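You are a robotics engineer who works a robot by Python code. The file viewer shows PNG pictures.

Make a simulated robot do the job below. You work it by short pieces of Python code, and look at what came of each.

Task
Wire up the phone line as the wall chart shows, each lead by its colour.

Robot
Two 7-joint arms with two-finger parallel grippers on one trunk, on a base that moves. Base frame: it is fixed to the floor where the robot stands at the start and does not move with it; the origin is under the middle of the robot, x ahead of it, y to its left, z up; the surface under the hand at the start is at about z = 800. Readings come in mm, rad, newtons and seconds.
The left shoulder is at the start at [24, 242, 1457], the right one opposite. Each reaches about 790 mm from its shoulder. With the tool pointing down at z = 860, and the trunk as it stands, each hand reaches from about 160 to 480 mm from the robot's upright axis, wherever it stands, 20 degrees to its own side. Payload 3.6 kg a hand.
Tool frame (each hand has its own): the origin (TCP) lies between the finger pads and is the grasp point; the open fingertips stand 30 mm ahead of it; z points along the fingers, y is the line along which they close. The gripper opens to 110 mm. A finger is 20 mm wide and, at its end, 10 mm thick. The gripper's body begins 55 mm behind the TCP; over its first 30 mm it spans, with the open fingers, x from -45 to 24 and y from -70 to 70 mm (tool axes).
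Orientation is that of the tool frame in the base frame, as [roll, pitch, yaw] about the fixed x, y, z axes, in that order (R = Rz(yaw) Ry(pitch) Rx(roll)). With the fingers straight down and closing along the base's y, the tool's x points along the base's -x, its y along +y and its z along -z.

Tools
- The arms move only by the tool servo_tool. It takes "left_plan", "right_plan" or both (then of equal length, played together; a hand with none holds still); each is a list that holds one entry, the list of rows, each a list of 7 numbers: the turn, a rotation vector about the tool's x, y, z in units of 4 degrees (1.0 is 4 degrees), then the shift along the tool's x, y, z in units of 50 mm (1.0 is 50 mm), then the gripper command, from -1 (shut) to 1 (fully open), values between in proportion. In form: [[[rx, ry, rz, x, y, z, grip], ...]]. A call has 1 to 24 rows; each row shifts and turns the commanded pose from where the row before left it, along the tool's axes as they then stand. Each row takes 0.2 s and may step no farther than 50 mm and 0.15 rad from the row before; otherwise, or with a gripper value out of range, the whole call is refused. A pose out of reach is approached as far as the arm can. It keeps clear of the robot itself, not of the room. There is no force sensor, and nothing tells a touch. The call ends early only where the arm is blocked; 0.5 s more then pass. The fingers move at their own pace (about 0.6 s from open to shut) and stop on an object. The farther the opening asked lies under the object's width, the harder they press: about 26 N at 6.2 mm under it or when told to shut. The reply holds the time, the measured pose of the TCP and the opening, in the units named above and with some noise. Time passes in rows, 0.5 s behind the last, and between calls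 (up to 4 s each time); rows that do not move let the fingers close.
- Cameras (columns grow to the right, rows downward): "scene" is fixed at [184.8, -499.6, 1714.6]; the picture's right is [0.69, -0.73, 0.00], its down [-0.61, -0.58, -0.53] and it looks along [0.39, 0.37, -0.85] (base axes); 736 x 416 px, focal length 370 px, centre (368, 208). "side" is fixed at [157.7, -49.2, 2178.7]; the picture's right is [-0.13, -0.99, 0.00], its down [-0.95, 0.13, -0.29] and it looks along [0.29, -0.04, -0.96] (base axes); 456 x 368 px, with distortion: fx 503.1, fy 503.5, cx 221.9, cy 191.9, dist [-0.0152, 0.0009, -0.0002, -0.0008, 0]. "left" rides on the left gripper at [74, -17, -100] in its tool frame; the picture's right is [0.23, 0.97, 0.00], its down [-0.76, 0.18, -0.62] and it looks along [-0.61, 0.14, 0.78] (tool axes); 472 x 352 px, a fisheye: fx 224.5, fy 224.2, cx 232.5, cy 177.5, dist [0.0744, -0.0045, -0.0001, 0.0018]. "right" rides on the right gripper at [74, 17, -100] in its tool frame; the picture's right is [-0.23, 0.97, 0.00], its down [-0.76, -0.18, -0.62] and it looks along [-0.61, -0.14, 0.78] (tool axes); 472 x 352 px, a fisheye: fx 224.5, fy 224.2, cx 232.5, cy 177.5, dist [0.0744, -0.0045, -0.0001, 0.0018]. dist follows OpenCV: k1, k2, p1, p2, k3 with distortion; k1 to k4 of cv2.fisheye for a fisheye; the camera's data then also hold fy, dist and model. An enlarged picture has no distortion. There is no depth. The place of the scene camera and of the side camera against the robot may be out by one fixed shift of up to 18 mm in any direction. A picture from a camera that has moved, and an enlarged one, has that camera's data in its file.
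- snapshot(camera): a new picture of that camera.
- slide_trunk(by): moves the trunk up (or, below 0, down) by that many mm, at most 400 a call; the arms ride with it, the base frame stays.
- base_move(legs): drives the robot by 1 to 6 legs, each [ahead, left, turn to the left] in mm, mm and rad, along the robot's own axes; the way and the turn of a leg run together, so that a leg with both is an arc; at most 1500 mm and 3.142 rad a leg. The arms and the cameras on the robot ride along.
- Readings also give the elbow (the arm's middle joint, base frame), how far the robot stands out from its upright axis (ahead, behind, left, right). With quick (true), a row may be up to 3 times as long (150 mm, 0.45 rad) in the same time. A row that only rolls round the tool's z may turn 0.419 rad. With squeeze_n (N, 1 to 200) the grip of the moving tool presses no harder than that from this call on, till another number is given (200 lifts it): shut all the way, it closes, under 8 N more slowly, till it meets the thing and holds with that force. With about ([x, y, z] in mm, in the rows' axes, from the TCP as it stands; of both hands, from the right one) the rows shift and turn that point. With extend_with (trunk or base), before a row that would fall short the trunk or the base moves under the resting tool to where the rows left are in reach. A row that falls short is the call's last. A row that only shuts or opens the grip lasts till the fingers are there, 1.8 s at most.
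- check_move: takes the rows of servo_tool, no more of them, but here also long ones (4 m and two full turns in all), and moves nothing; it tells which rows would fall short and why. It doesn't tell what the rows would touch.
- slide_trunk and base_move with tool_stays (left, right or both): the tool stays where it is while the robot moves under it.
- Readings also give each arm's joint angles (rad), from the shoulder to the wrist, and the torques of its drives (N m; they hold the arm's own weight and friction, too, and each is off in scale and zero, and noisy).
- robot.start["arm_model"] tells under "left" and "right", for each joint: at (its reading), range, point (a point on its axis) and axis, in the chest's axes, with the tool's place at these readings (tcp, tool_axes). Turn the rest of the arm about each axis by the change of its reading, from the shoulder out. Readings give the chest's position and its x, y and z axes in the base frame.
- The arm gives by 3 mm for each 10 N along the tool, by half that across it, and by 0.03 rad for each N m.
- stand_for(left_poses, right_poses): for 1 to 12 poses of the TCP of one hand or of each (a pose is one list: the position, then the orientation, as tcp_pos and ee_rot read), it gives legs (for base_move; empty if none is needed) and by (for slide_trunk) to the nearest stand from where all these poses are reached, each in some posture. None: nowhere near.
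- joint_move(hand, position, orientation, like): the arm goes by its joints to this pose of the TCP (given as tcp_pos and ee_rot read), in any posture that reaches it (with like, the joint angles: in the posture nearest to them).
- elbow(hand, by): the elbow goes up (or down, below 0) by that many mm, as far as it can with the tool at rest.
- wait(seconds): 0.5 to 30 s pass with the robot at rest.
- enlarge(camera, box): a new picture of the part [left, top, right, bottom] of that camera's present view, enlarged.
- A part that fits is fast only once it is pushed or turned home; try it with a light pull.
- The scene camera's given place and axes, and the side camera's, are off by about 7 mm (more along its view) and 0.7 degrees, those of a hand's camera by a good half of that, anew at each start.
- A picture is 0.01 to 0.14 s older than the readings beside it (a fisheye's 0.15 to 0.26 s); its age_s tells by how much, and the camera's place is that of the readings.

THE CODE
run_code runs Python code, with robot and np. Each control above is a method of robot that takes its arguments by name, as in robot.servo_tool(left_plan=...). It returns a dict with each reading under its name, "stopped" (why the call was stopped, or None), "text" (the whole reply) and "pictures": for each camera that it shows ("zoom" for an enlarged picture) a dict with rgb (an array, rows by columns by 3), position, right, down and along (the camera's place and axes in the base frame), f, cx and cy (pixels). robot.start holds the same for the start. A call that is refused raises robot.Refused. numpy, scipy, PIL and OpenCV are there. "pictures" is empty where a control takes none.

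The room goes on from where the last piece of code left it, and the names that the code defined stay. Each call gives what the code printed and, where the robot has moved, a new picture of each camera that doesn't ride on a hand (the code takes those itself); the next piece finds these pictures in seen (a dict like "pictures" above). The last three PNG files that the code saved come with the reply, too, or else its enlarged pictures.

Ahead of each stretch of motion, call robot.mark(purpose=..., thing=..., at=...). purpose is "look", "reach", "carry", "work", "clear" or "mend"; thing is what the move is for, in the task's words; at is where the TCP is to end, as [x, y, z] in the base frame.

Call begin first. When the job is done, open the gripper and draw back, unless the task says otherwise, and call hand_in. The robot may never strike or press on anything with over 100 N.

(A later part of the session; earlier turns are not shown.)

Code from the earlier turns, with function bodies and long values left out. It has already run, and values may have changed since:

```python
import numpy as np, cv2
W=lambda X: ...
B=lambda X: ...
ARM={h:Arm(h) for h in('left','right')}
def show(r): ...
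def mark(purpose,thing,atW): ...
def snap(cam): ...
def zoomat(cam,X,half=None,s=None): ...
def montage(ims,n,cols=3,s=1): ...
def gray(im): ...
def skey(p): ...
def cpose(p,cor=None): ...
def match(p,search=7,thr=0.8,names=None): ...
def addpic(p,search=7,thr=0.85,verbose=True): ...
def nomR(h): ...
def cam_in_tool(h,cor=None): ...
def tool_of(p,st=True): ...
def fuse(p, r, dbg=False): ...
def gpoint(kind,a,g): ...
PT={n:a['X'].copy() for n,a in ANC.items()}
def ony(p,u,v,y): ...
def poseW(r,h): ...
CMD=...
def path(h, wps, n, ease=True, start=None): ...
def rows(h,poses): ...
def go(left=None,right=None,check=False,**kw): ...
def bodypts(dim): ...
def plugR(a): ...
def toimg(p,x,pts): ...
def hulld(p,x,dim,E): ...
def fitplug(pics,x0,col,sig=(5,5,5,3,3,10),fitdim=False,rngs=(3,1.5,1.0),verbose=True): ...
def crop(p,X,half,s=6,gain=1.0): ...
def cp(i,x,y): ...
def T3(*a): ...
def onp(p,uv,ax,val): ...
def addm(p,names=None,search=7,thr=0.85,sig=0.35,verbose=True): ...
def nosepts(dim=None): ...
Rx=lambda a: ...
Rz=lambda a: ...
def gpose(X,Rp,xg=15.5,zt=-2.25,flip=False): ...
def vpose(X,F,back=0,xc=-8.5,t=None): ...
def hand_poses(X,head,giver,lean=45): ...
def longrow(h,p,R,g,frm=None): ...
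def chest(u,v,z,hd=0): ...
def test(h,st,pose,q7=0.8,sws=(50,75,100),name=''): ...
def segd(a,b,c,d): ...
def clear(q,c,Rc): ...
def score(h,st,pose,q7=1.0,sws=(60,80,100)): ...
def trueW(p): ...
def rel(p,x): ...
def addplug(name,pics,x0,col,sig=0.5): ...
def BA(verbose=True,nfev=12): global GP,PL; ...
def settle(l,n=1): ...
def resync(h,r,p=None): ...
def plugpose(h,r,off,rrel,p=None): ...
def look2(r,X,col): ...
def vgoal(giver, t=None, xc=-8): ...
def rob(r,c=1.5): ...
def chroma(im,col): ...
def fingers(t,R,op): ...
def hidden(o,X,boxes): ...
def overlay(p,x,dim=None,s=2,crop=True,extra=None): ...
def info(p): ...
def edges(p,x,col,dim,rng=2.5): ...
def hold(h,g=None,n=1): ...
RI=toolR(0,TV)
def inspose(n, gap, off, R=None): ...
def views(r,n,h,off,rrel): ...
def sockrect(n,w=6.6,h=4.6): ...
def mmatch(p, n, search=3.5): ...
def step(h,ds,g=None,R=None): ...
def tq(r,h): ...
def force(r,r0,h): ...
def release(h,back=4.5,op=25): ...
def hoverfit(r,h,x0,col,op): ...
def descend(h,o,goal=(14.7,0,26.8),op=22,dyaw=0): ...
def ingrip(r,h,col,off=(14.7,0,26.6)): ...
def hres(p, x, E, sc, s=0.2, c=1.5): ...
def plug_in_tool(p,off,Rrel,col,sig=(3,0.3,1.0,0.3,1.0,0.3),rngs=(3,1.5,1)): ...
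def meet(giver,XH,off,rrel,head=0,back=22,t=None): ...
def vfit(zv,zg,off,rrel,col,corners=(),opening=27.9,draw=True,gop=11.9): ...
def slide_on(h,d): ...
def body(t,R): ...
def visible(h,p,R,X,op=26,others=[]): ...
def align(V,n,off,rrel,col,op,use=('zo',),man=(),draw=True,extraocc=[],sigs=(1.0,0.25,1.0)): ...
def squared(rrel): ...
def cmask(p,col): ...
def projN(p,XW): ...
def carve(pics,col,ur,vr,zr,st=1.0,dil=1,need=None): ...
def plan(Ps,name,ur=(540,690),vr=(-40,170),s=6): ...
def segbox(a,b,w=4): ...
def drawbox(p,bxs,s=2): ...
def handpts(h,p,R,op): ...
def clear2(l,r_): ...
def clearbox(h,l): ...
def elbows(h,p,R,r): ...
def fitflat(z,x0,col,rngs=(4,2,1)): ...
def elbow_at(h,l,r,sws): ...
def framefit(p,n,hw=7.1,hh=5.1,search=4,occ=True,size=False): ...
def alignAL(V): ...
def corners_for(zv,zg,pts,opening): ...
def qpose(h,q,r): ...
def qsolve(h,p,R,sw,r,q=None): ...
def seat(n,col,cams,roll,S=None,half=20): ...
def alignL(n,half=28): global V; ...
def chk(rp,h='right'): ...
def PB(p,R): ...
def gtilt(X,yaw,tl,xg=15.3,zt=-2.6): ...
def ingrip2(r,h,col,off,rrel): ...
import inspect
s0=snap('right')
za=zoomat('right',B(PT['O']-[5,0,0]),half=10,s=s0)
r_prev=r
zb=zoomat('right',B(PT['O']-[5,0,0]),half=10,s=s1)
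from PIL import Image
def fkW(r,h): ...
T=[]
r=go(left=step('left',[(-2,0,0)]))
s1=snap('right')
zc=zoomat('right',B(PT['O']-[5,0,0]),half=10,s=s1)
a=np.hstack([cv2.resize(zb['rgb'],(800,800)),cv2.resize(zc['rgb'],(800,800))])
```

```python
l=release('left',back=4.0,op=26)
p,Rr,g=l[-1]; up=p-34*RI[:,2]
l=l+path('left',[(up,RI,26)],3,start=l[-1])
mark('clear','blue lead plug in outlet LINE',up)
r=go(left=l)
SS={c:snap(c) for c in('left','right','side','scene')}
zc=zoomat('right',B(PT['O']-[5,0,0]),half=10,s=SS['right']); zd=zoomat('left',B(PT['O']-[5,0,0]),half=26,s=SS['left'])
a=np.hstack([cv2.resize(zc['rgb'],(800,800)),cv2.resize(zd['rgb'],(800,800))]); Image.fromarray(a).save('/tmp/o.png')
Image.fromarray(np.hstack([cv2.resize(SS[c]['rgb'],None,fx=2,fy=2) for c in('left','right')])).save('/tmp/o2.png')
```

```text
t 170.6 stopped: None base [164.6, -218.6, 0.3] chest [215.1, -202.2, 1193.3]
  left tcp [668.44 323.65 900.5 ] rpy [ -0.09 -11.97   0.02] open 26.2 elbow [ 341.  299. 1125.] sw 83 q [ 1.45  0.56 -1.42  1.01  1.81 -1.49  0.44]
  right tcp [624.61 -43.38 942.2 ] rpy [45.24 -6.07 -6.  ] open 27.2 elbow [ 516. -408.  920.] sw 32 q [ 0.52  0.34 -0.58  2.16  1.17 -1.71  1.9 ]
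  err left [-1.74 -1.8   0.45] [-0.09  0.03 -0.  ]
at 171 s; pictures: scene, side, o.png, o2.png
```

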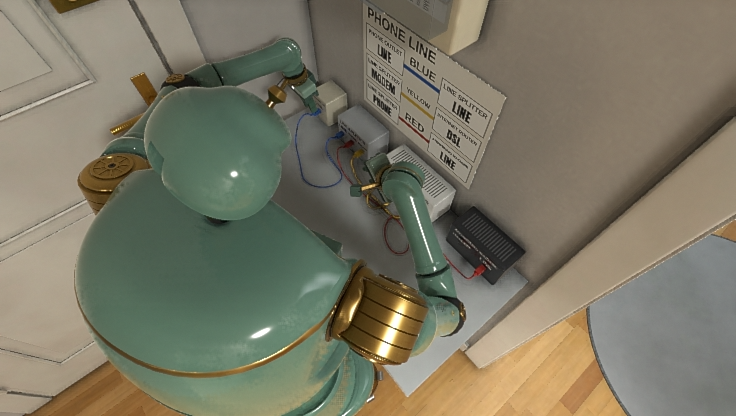

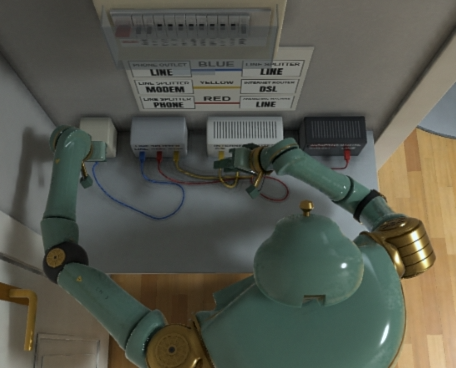

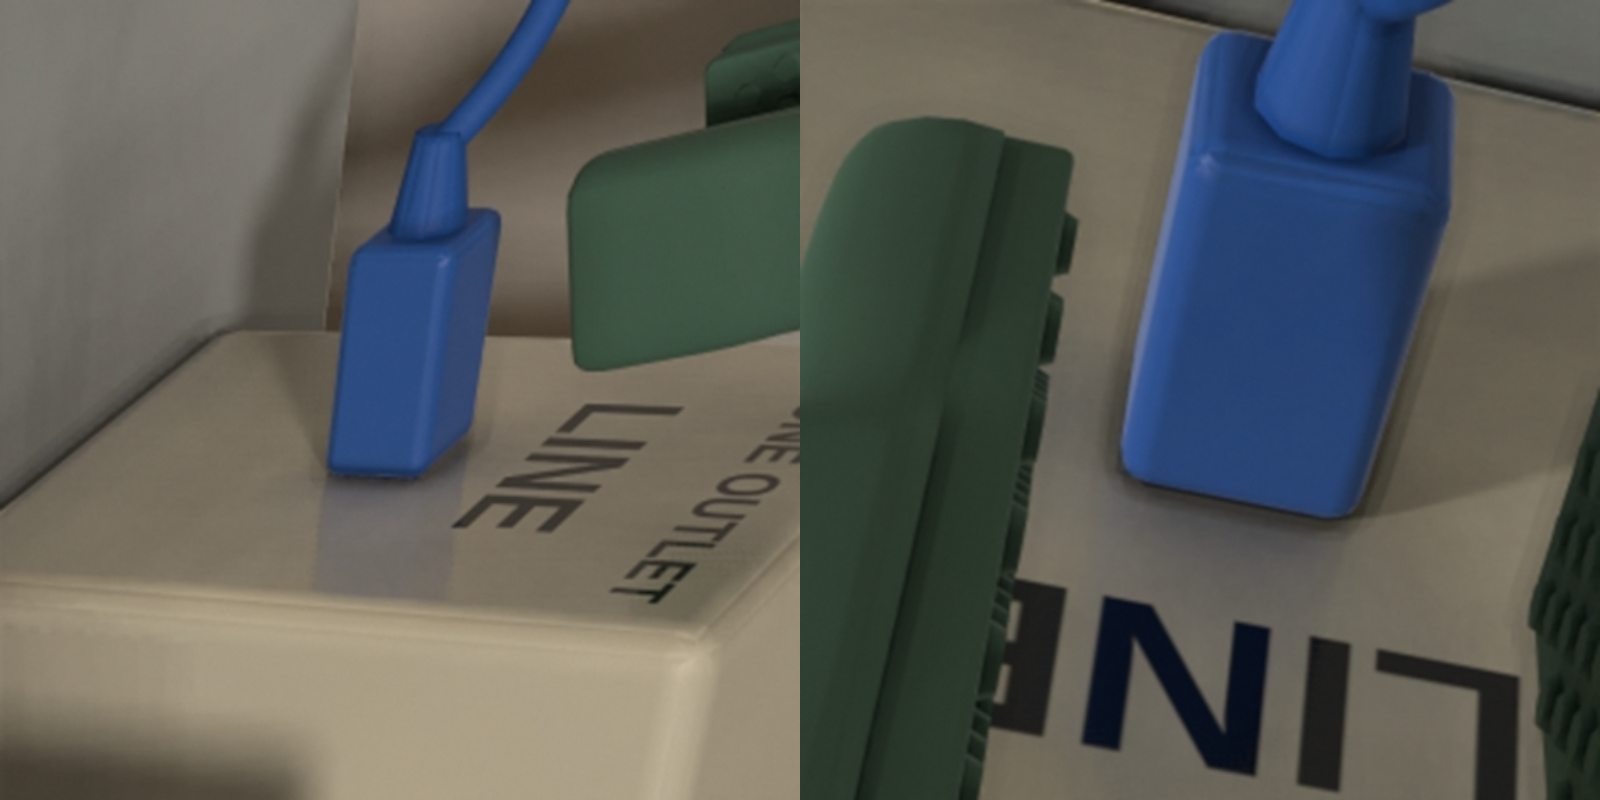

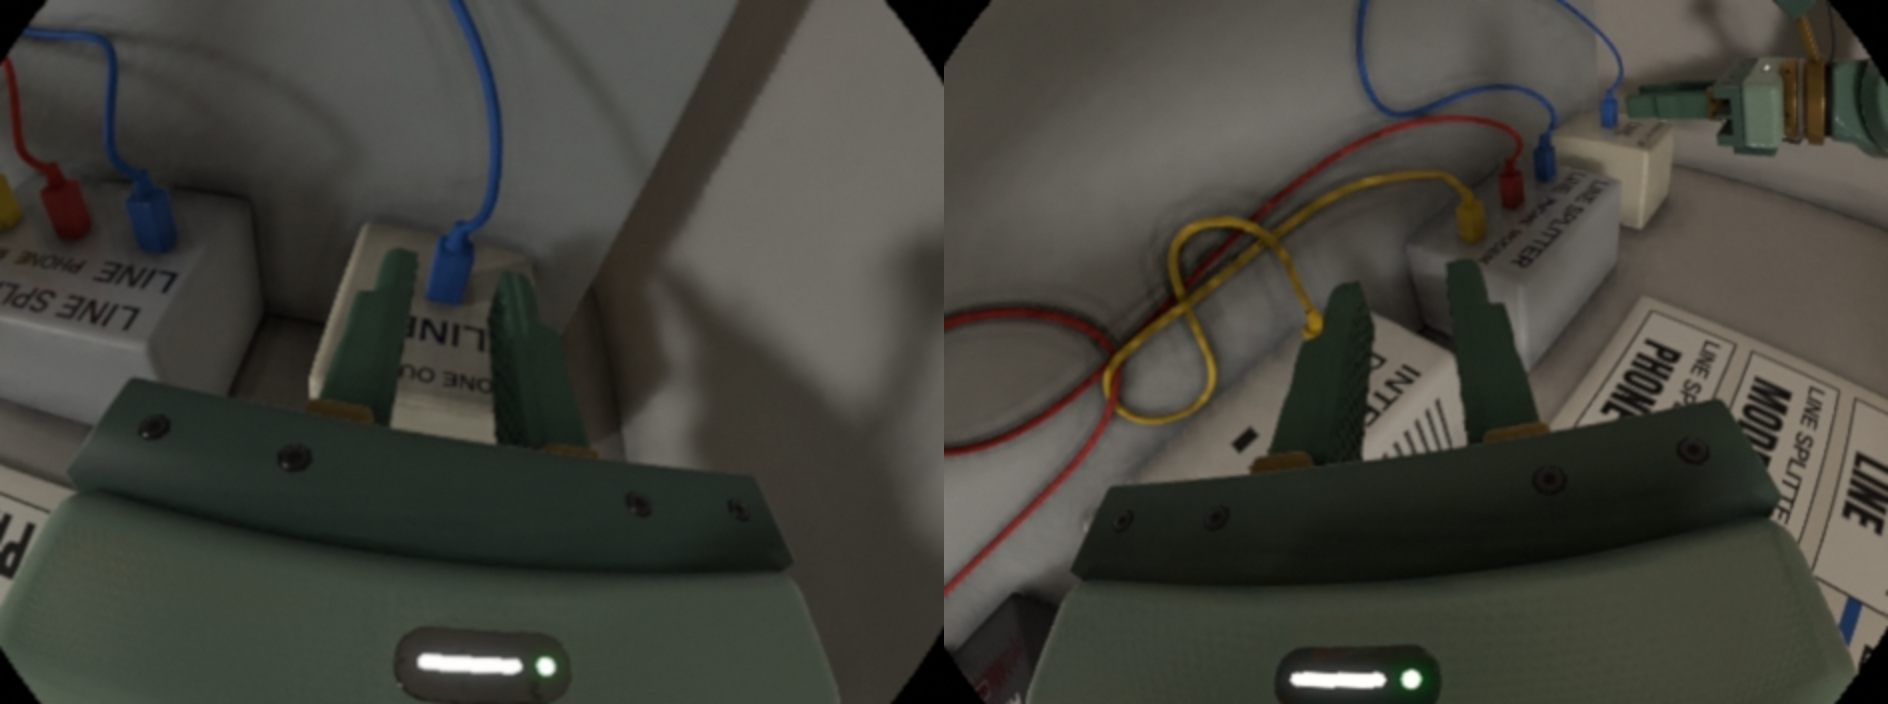

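```python
ims=[]
for n,h in(('O',6),('SL',8),('SP',9),('SM',10)):
    z=zoomat('right',B(PT[n]-[3,0,0]),half=h,s=SS['right']); ims.append(cv2.resize(z['rgb'],(490,490),interpolation=cv2.INTER_AREA))
ims2=[]
for n,h in(('O',22),('SL',16),('SP',14),('DSL',10)):
    try:
        z=zoomat('left',B(PT[n]-[3,0,0]),half=h,s=SS['left']); ims2.append(cv2.resize(z['rgb'],(490,490),interpolation=cv2.INTER_AREA))
    except Exception as e: print(n,e); ims2.append(np.zeros((490,490,3),np.uint8))
Image.fromarray(np.vstack([np.hstack(ims),np.hstack(ims2)])).save('/tmp/o.png')
for n,col in(('O','B'),('SL','B'),('SP','R'),('SM','Y')):
    try: _=seat(n,col,('right','left') if n in('O','SL') else ('right',),90,SS)
    except Exception as e: print(n,e)
```

```text
O right gap -0.18 sd 0.2 shift [ 0.37 -1.14 -0.36] pitch -0.16 31 ['Ot', 'Ot']
O left gap 3.57 sd 1.65 shift [ 0.32 -2.2  -0.51] pitch -0.15 18 []
SL right gap -0.08 sd 0.16 shift [ 0.77  0.04 -0.73] pitch -0.54 68 ['St1', 'St1', 'St2', 'St3', 'Su1', 'Su2', 'Su3']
SL left gap 0.06 sd 0.16 shift [ 3.22 -2.29  0.09] pitch -0.36 74 ['St1', 'St1', 'Su1', 'Su2']
SP right gap 0.0 sd 0.15 shift [ 0.58 -0.34 -0.49] pitch -0.25 67 ['St2', 'St1', 'St2', 'St3', 'Su1', 'Su2', 'Su3']
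SM right gap 0.03 sd 0.14 shift [ 0.99  0.36 -0.96] pitch -0.34 65 ['St3', 'St1', 'St2', 'St3', 'Su1', 'Su2', 'Su3']
at 171 s; pictures: o.png
```

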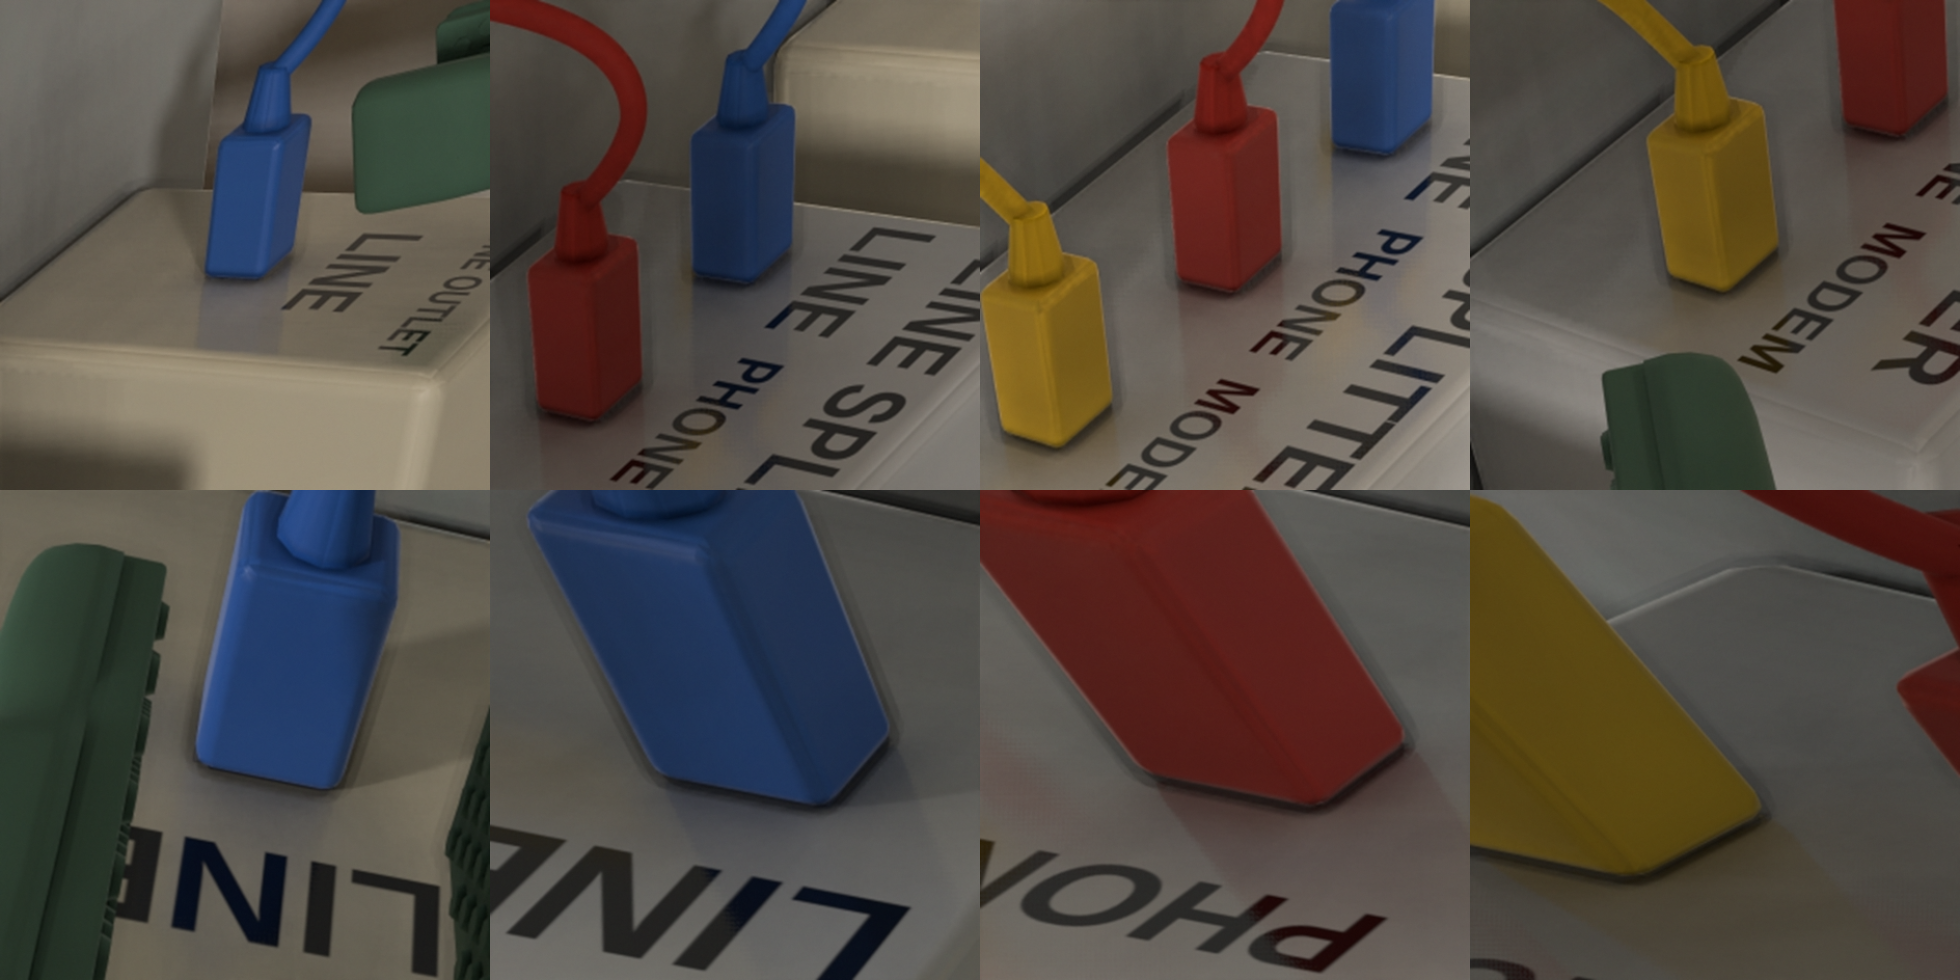

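```python
RR=CMD['right'][1]
endR=np.array([600,-225,965.])
rp=path('right',[(endR,RR,40)],8)
print(chk(rp,'right'))
elbow_at('right',rp[1::2],r,[20,32,45,60])
lp=path('left',[((660,200,925),RI,26),((664,30,920),RI,26),((669.2,-25.5,899.6),RI,26)],12)
lp2=lp+path('left',[((676.3,-25.5,866.3),RI,26)],4,start=lp[-1])
print(chk(lp2,'left'))
elbow_at('left',lp2[2::3],r,[60,70,83])
print(clear2(lp2,[rp[-1]]*len(lp2)))
```

```text
right hand would fall short: row 7, 8 (row 7: joint 4 at its end (1 is at the shoulder); short by 17.0 mm and 0.0 rad; the last pose is in reach with the trunk moved by 50.0 mm; with extend_with the robot looks for a place from which the rows are in reach)
20 ['468,-405,898', '447,-440,895', '421,-469,896', '404,-484,898!']
32 ['503,-441,919', '477,-481,918', '444,-516,920', '421,-533,923!']
45 ['540,-471,951', '511,-517,953', '471,-558,957', '443,-578,961!']
60 ['581,-495,1000', '549,-546,1004', '504,-593,1010', '471,-616,1015!']
left hand would fall short: row 13, 14, 15, 16 (row 13: the arm would meet the other arm; short by 4.0 mm and 0.0 rad; the last pose is in reach with the trunk moved by -50.0 mm; with extend_with the robot looks for a place from which the rows are in reach)
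60 ['337,279,1065', '358,252,1052', '391,204,1044', '410,158,1038', '408,151,1029']
70 ['337,292,1090', '360,267,1080', '396,219,1072', '419,171,1063', '417,164,1053']
83 ['339,302,1125', '365,279,1119', '404,231,1112', '429,182,1100', '428,174,1087']
[437. 404. 372. 339. 306. 273. 240. 206. 174. 142. 118. 106. 105. 106. 106. 105.]
at 171 s; pictures: scene, side
```

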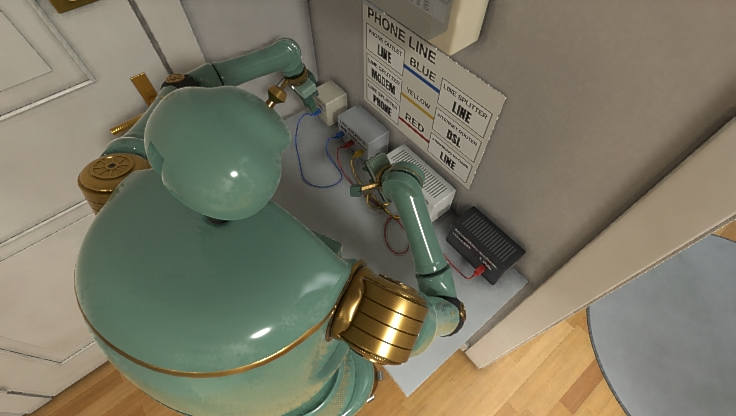

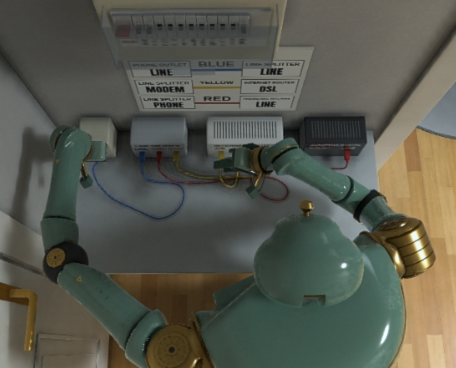

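```python
print(ARM['right'].rng)
for e,Rr in(([635,-230,945],RR),([645,-235,945],RR),([640,-240,945],Rx(-8)@RR),([630,-240,940],Rx(-15)@RR),([630,-240,940],Rx(8)@RR)):
    rp=path('right',[(np.array(e,float),Rr,40)],8)
    print(e,Rr[:,2],chk(rp,'right'))
    elbow_at('right',rp[1::2],r,[32,45])
    print(clear2(lp2[-5:],[rp[-1]]*5))
```

```text
[[-1.15  2.97]
 [-0.4   2.57]
 [-2.57  2.57]
 [ 0.03  2.51]
 [-2.86  2.86]
 [-2.86  2.86]
 [-3.    3.  ]]
[635, -230, 945] [ 0.15  0.7  -0.7 ] every row is in reach
32 ['503,-442,919', '478,-482,918', '447,-515,921', '428,-530,923']
45 ['540,-473,952', '510,-519,953', '472,-557,957', '448,-574,960']
[107. 107. 107. 107. 107.]
[645, -235, 945] [ 0.15  0.7  -0.7 ] every row is in reach
32 ['503,-443,919', '479,-483,919', '450,-516,922', '433,-531,925']
45 ['540,-474,952', '510,-520,954', '474,-558,958', '451,-575,961']
[112. 112. 112. 112. 112.]
[640, -240, 945] [ 0.15  0.6  -0.79] every row is in reach
32 ['507,-439,920', '488,-476,921', '465,-508,924', '450,-525,927']
45 ['543,-470,953', '519,-513,955', '489,-550,960', '469,-568,964']
[118. 118. 118. 118. 118.]
[630, -240, 940] [ 0.15  0.49 -0.86] every row is in reach
32 ['509,-435,921', '493,-469,921', '474,-499,924', '461,-515,926']
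45 ['545,-466,953', '526,-505,956', '501,-540,960', '483,-558,963']
[121. 120. 120. 120. 120.]
[630, -240, 940] [ 0.15  0.79 -0.6 ] every row is in reach
32 ['497,-449,917', '460,-495,916', '416,-527,919', '391,-539,921']
45 ['534,-480,950', '492,-532,950', '441,-570,954', '410,-584,957']
[118. 118. 118. 118. 118.]
at 171 s; pictures: scene, side
```

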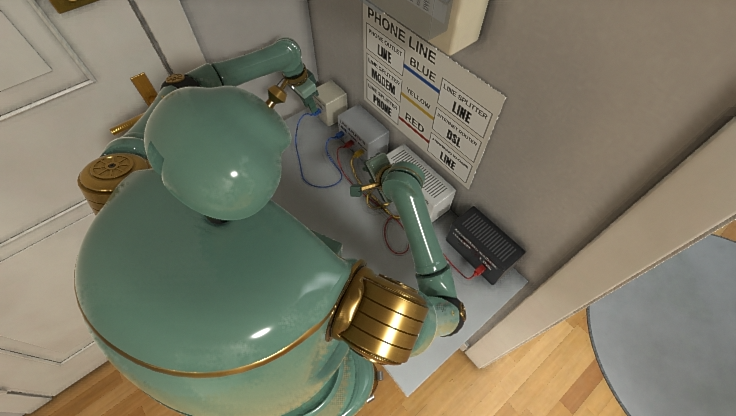

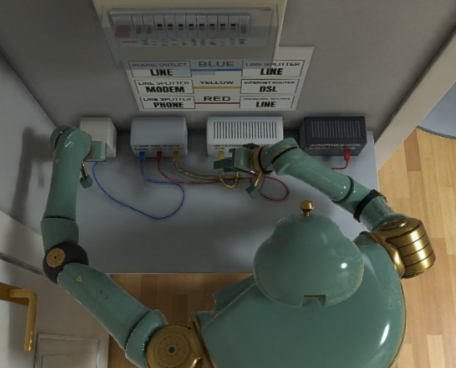

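```python
Rr=Rx(-15)@RR
for e in([630,-240,950],[620,-240,950],[625,-225,955]):
  e=np.array(e,float)
  for op in(27,70,110):
    cam=e+Rr@np.array([74,17,-100.]); H=handpts('right',e,Rr,op); out=[]
    for X in(PT['DSL'],PT['DSL']-[25,0,0],PT['Rt1'],PT['Ru1'],PT['AL']):
        d=X-cam; d/=np.linalg.norm(d); t=(H-cam)@d; m=t>45; out.append(np.linalg.norm((H-cam)[m]-t[m,None]*d,axis=1).min().round())
    print(e,op,out,'lowest',H[:,2].min().round(),'umax',H[:,0].max().round())
  print(chk(path('right',[(e,Rr,110)],8),'right'))
```

```text
[ 630. -240.  950.] 27 [np.float64(31.0), np.float64(35.0), np.float64(29.0), np.float64(27.0), np.float64(2.0)] lowest 910.0 umax 659.0
[ 630. -240.  950.] 70 [np.float64(22.0), np.float64(30.0), np.float64(22.0), np.float64(24.0), np.float64(2.0)] lowest 900.0 umax 659.0
[ 630. -240.  950.] 110 [np.float64(13.0), np.float64(23.0), np.float64(12.0), np.float64(13.0), np.float64(2.0)] lowest 890.0 umax 659.0
every row is in reach
[ 620. -240.  950.] 27 [np.float64(29.0), np.float64(33.0), np.float64(27.0), np.float64(25.0), np.float64(3.0)] lowest 910.0 umax 649.0
[ 620. -240.  950.] 70 [np.float64(19.0), np.float64(27.0), np.float64(19.0), np.float64(21.0), np.float64(3.0)] lowest 900.0 umax 649.0
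[ 620. -240.  950.] 110 [np.float64(9.0), np.float64(19.0), np.float64(9.0), np.float64(9.0), np.float64(3.0)] lowest 890.0 umax 649.0
every row is in reach
[ 625. -225.  955.] 27 [np.float64(30.0), np.float64(34.0), np.float64(28.0), np.float64(26.0), np.float64(2.0)] lowest 915.0 umax 654.0
[ 625. -225.  955.] 70 [np.float64(18.0), np.float64(25.0), np.float64(17.0), np.float64(18.0), np.float64(2.0)] lowest 905.0 umax 654.0
[ 625. -225.  955.] 110 [np.float64(11.0), np.float64(20.0), np.float64(6.0), np.float64(8.0), np.float64(1.0)] lowest 895.0 umax 654.0
every row is in reach
at 171 s; pictures: scene, side
```

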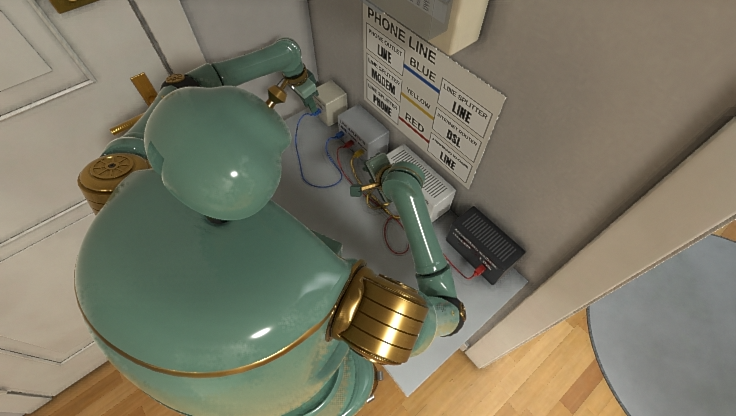

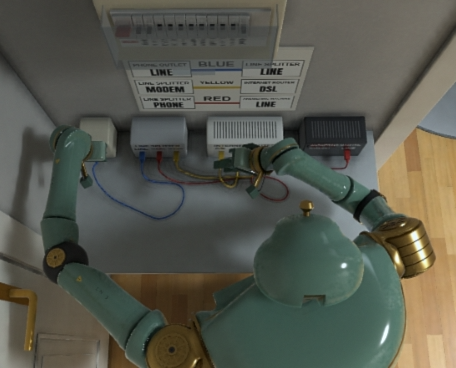

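```python
e=np.array([622,-240,962.]); rp=path('right',[(e,Rr,80)],8)
t=chk(rp,'right'); print(t)
if t.startswith('every'):
    mark('clear','yellow lead plug in router DSL',e)
    r=go(right=rp)
    SS={c:snap(c) for c in('left','right','side','scene')}
    fuse(SS['right'],r,True)
    ims=seat('DSL','Y',('right',),90,SS)
    z=zoomat('right',B(PT['DSL']-[5,0,0]),half=14,s=SS['right'])
    Image.fromarray(np.hstack([cv2.resize(z['rgb'],(704,704)),cv2.resize(SS['right']['rgb'],None,fx=2,fy=2)])).save('/tmp/o.png')
```

```text
every row is in reach
t 172.6 stopped: None base [164.6, -218.6, 0.3] chest [215.2, -202.2, 1193.1]
  left tcp [668.47 323.45 900.1 ] rpy [ -0.09 -11.97   0.02] open 26.2 elbow [ 341.  299. 1125.] sw 83 q [ 1.45  0.56 -1.42  1.01  1.81 -1.49  0.44]
  right tcp [ 620.14 -240.17  958.9 ] rpy [30.4  -7.51 -4.05] open 79.9 elbow [ 511. -590. 1004.] sw 55 q [ 0.26  0.93 -0.2   2.49  1.64 -1.8   1.94]
  err right [-1.86 -0.17 -3.1 ] [ 0.11 -0.16  0.24]
  cam [ 620.54 -240.62  959.65] tcp [ 620.14 -240.17  958.9 ] fk [ 619.93 -239.81  959.61] [ 0.07  0.06 -0.07] [ 0.04 -0.07 -0.06]
DSL right gap 1.09 sd 0.17 shift [0.7  2.06 0.72] pitch -0.48 70 ['Rt1', 'LAN', 'Rt1', 'Ru1', 'Ru2']
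at 173 s; pictures: scene, side, o.png
```

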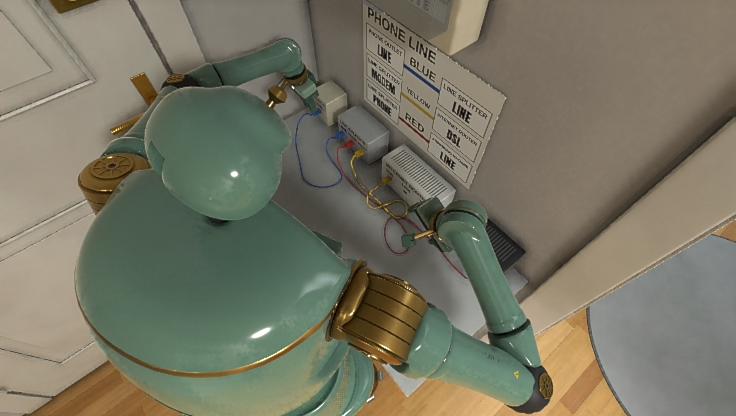

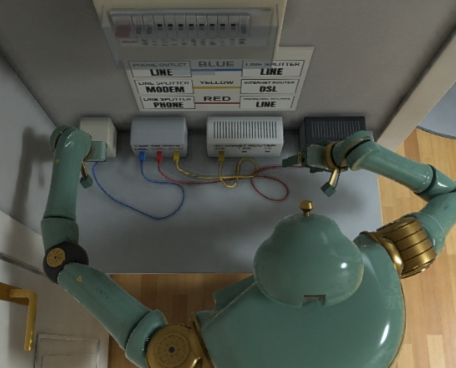

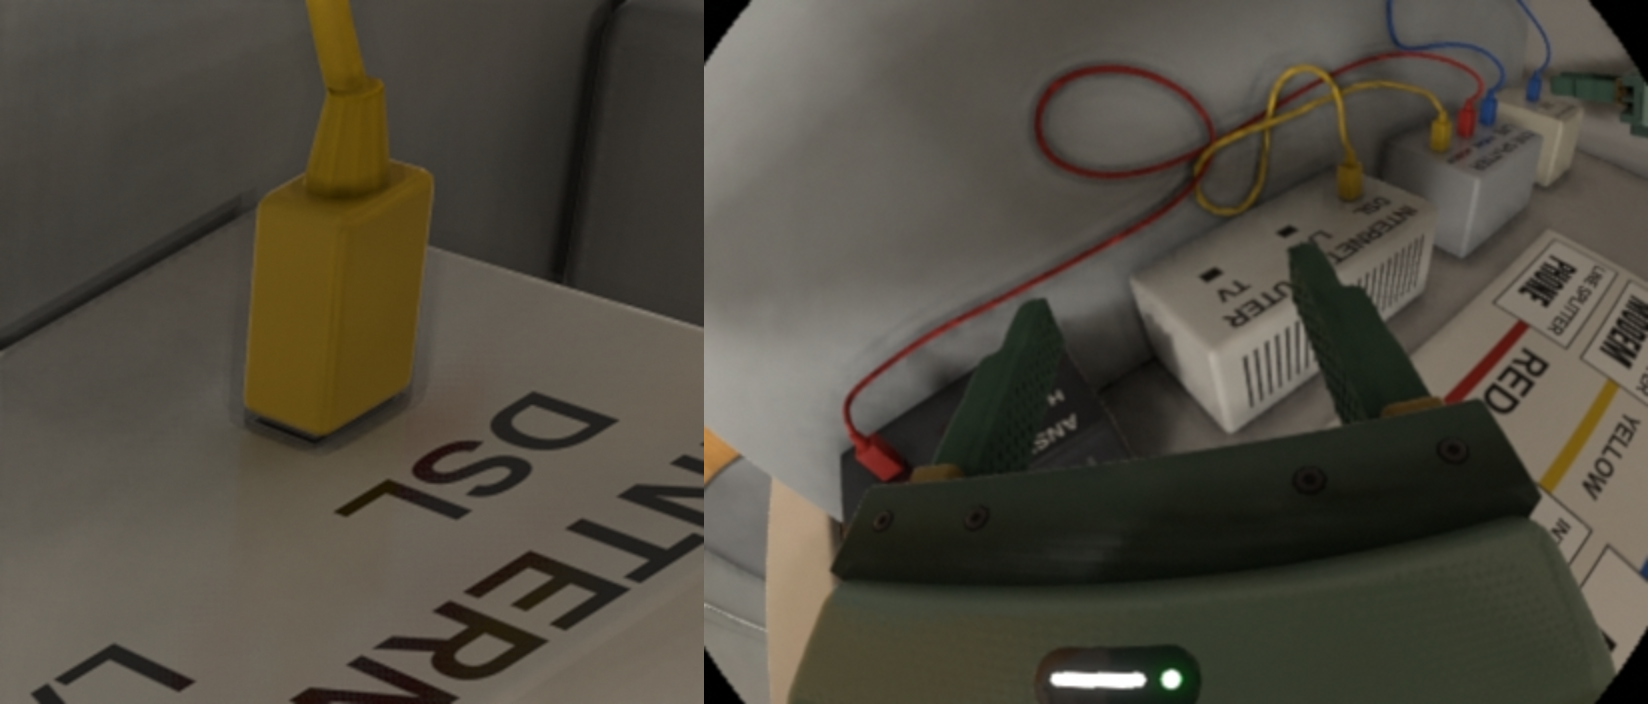

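```python
G=np.array([675.6,PT['DSL'][1]+1.2,866.3]); pre=G-34*RI[:,2]
lp=path('left',[((662,250,918),RI,26),((662,30,918),RI,26),(pre,RI,26)],11)
lp2=lp+path('left',[(G,RI,26)],4,start=lp[-1])
lp3=lp2+[(G+[11,0,0],RI,26)]+path('left',[(pre,RI,26),((625,120,980),RI,80)],8,start=(G,RI,26))
print(chk(lp3,'left'))
print(clear2(lp2,[CMD['right']]*len(lp2)))
print(clearbox('left',lp2))
z=zoomat('right',B(PT['AL']-[10,0,0]),half=22,s=SS['right'])
Image.fromarray(cv2.resize(z['rgb'],(704,704))).save('/tmp/o.png')
```

```text
every row is in reach
[433. 398. 362. 326. 289. 252. 215. 179. 143. 116. 102. 102. 102. 102. 102.]
[19.6 24.  25.  25.  25.  25.  25.  25.  24.2 20.5 18.4 16.9 14.4 12.3 11.3]
at 173 s; pictures: scene, side, o.png
```

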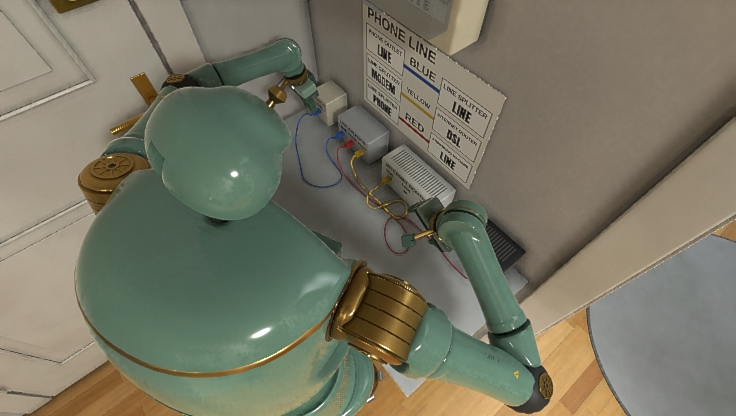

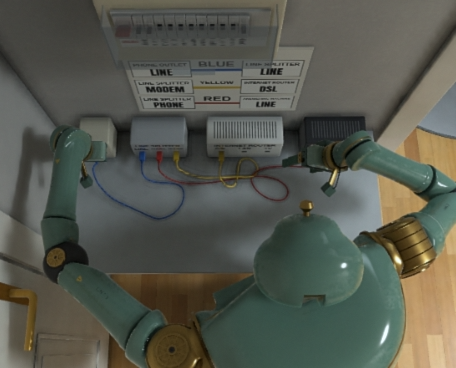

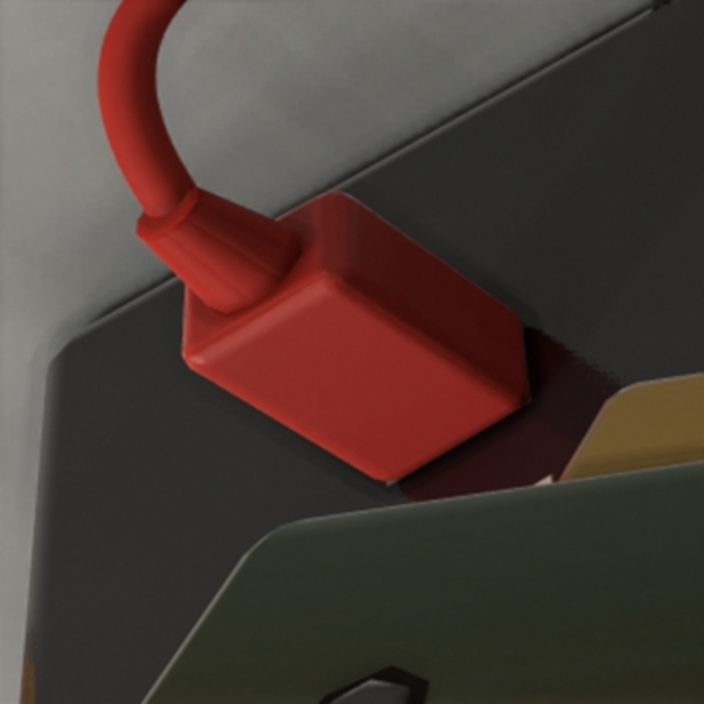

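```python
mark('mend','yellow lead plug in router DSL',pre)
r=go(left=lp)
SS={c:snap(c) for c in('left','right')}
fuse(SS['left'],r,True)
ims=seat('DSL','Y',('left',),90,SS)
z=zoomat('left',B(PT['DSL']-[18,0,0]),half=50,s=SS['left'])
z2=zoomat('right',B(PT['DSL']-[18,0,-15]),half=30,s=SS['right'])
Image.fromarray(np.hstack([cv2.resize(z['rgb'],(800,800)),cv2.resize(z2['rgb'],(800,800))])).save('/tmp/o.png')
```

```text
t 175.1 stopped: None base [164.6, -218.6, 0.3] chest [215.1, -202.6, 1193.3]
  left tcp [666.11 -27.15 902.4 ] rpy [  0.03 -11.86   0.02] open 26.2 elbow [ 432.  185. 1127.] sw 91 q [ 1.51  0.1  -1.64  1.45  1.68 -1.6   1.44]
  right tcp [ 619.97 -239.69  959.3 ] rpy [30.34 -7.51 -4.05] open 79.9 elbow [ 509. -586. 1008.] sw 55 q [ 0.27  0.93 -0.21  2.49  1.64 -1.8   1.95]
  err left [-2.43 -1.68  2.84] [0.03 0.14 0.03]
  cam [665.32 -27.98 901.55] tcp [666.11 -27.15 902.4 ] fk [665.28 -26.84 901.97] [ 0.02 -0.04  0.05] [-0.03 -0.01  0.07]
DSL left gap 1.56 sd 0.25 shift [-0.78  3.    2.82] pitch -0.24 60 ['LAN', 'Rt2', 'Ru2']
at 175 s; pictures: scene, side, o.png
```

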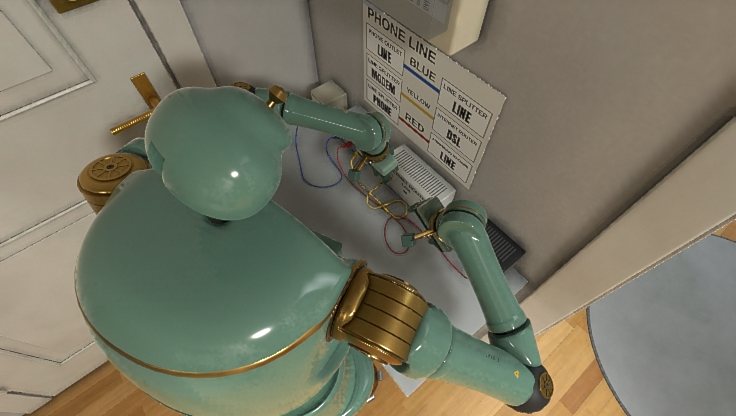

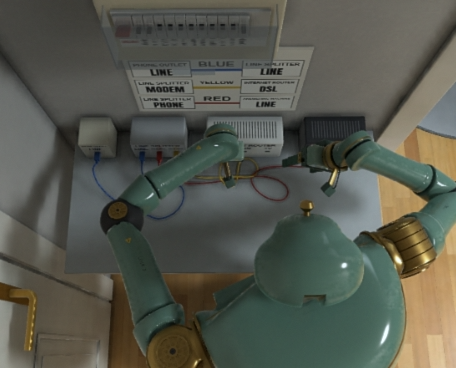

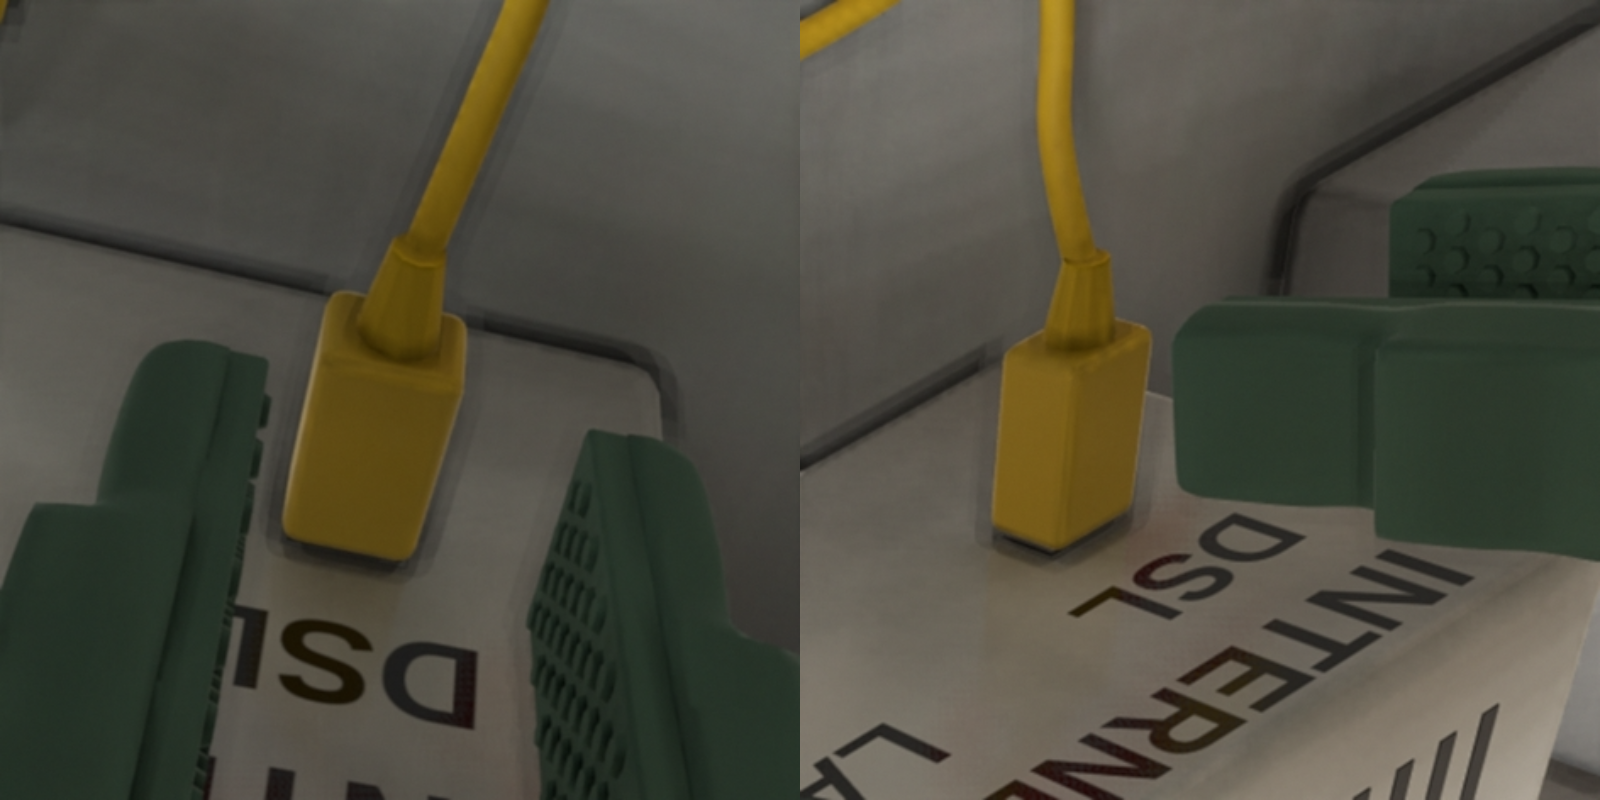

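```python
s=SS['left']; t0,R0_=tool_of(s); 
Xa=PT['DSL']-[14,0,0]-np.array([-0.78,3.0,2.82])
print('plug in tool',R0_.T@(B(Xa)-t0), 'tool',W(t0))
# reference: the outlet plug, seen after the straight lift
sO=zd; t1,R1_=tool_of(zd)
def pt_on_plane(p,uv,z):
    o,R=cpose(p); d=R@np.array([(uv[0]-p['cx'])/p['f'],(uv[1]-p['cy'])/p['f'],1]); o=W(o); d=W(d); return o+d*(z-o[2])/d[2]
k=z['rgb'].shape[0]/800
cs=[pt_on_plane(z,np.array(uv)*k,852.2) for uv in((284,538),(415,562),(316,358),(464,384))]
print(np.array(cs)); c=np.mean(cs,0); print(R0_.T@(B(c)-t0))
k=zd['rgb'].shape[0]/800
cs=[pt_on_plane(zd,np.array(uv)*k,852.2) for uv in((320,478),(560,520),(398,150),(650,200))]
print(np.array(cs)); c=np.mean(cs,0); print(R1_.T@(B(c)-t1), W(t1))
```

```text
plug in tool [-12.09  -1.69  62.94] tool [665.32 -27.98 901.55]
[[698.67 -36.81 852.2 ]
 [698.35 -22.53 852.2 ]
 [674.57 -37.42 852.2 ]
 [673.87 -22.96 852.2 ]]
[-10.49  -1.95  52.61]
[[698.95 318.15 852.2 ]
 [698.45 332.78 852.2 ]
 [674.1  318.4  852.2 ]
 [673.78 332.24 852.2 ]]
[-9.42 -0.37 50.62] [666.69 325.79 899.8 ]
at 175 s; pictures: none, as the robot has not moved
```

```python
G=np.array([677.5,-27.2,863.8])
mark('mend','yellow lead plug in router DSL',G)
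r=go(left=path('left',[(G,RI,26)],4)); r0=r
SS={c:snap(c) for c in('left','right')}
z=zoomat('left',B(PT['DSL']-[18,0,0]),half=50,s=SS['left'])
z2=zoomat('right',B(PT['DSL']-[18,0,-10]),half=30,s=SS['right'])
print(W(tool_of(SS['left'])[0]))
Image.fromarray(np.hstack([cv2.resize(z['rgb'],(800,800)),cv2.resize(z2['rgb'],(800,800))])).save('/tmp/o.png')
```

```text
t 176.2 stopped: None base [164.6, -218.6, 0.3] chest [215.1, -202.5, 1193.3]
  left tcp [675.53 -28.9  864.8 ] rpy [ -0.09 -11.86   0.02] open 26.2 elbow [ 434.  172. 1102.] sw 89 q [ 1.44  0.06 -1.65  1.34  1.6  -1.53  1.36]
  right tcp [ 619.74 -240.22  960.1 ] rpy [30.34 -7.51 -4.05] open 79.9 elbow [ 509. -586. 1008.] sw 55 q [ 0.27  0.93 -0.21  2.49  1.64 -1.8   1.95]
  err left [-1.97 -1.7   1.  ] [-0.09  0.14 -0.  ]
[674.74 -28.9  864.95]
at 176 s; pictures: scene, side, o.png
```

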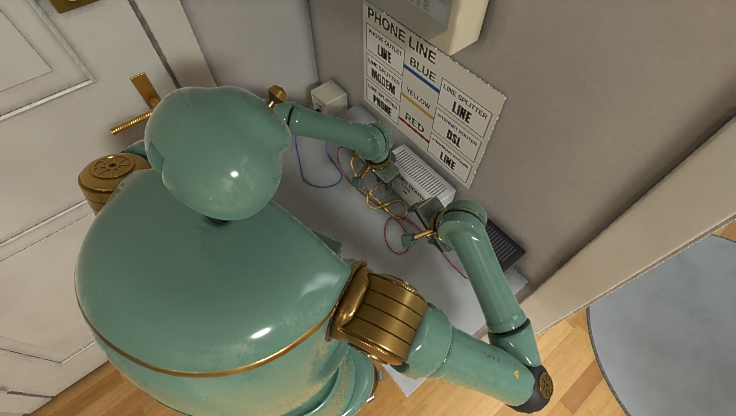

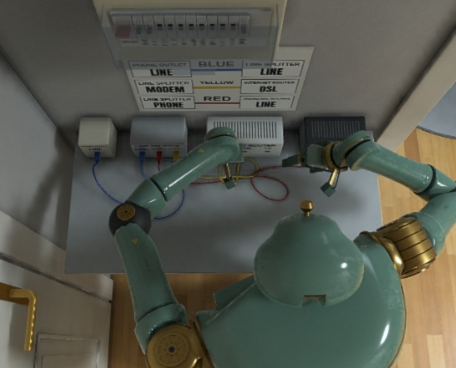

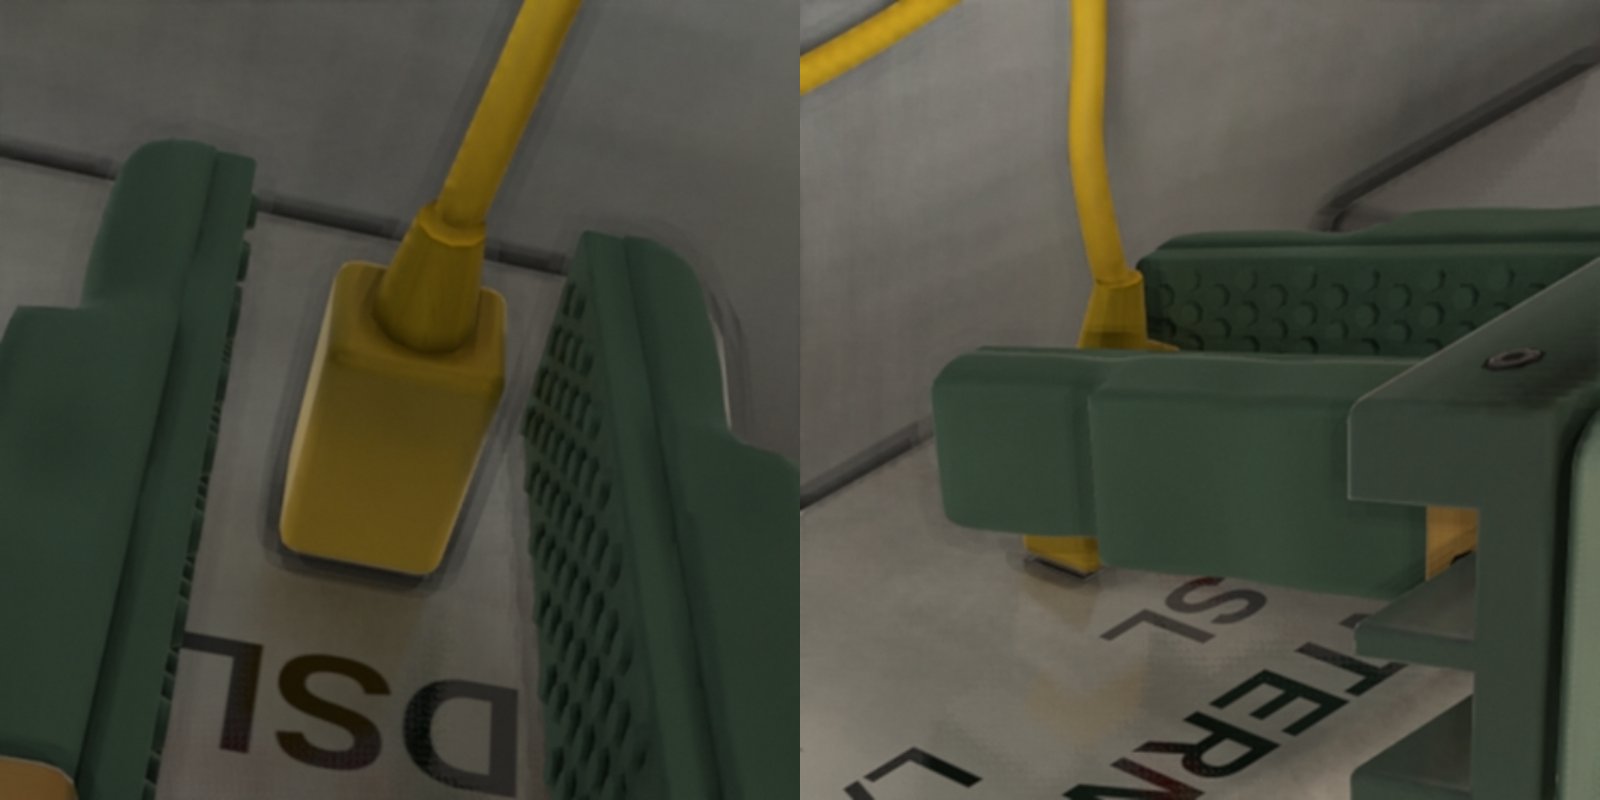

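```python
mark('work','yellow lead plug in router DSL',G+[11.5,0,0])
l=step('left',[(0,0,0)],g=0)+step('left',[(4,0,0),(8,0,0),(11,0,0),(11,0,0),(11,0,0)],g=0)
r=go(left=l); print(force(r,r0,'left')); rP=r
SS={c:snap(c) for c in('left','right')}
z=zoomat('left',B(PT['DSL']-[10,0,0]),half=36,s=SS['left'])
z2=zoomat('right',B(PT['DSL']-[5,0,0]),half=14,s=SS['right'])
Image.fromarray(np.hstack([cv2.resize(z['rgb'],(800,800)),cv2.resize(z2['rgb'],(800,800))])).save('/tmp/o.png')
```

```text
t 177.8 stopped: None base [164.3, -218.5, 0.3] chest [210.9, -202.1, 1193.5]
  left tcp [676.99 -27.79 864.9 ] rpy [  0.03 -10.6    0.02] open 13.8 elbow [ 435.  167. 1102.] sw 89 q [ 1.44  0.04 -1.65  1.29  1.64 -1.54  1.33]
  right tcp [ 617.91 -240.07  961.  ] rpy [30.29 -7.85 -3.99] open 79.9 elbow [ 514. -587. 1005.] sw 55 q [ 0.27  0.93 -0.21  2.49  1.64 -1.8   1.95]
  err left [-11.51  -0.59   1.1 ] [0.03 1.4  0.03]
[29.42 -5.3  -2.2 ]
at 178 s; pictures: scene, side, o.png
```

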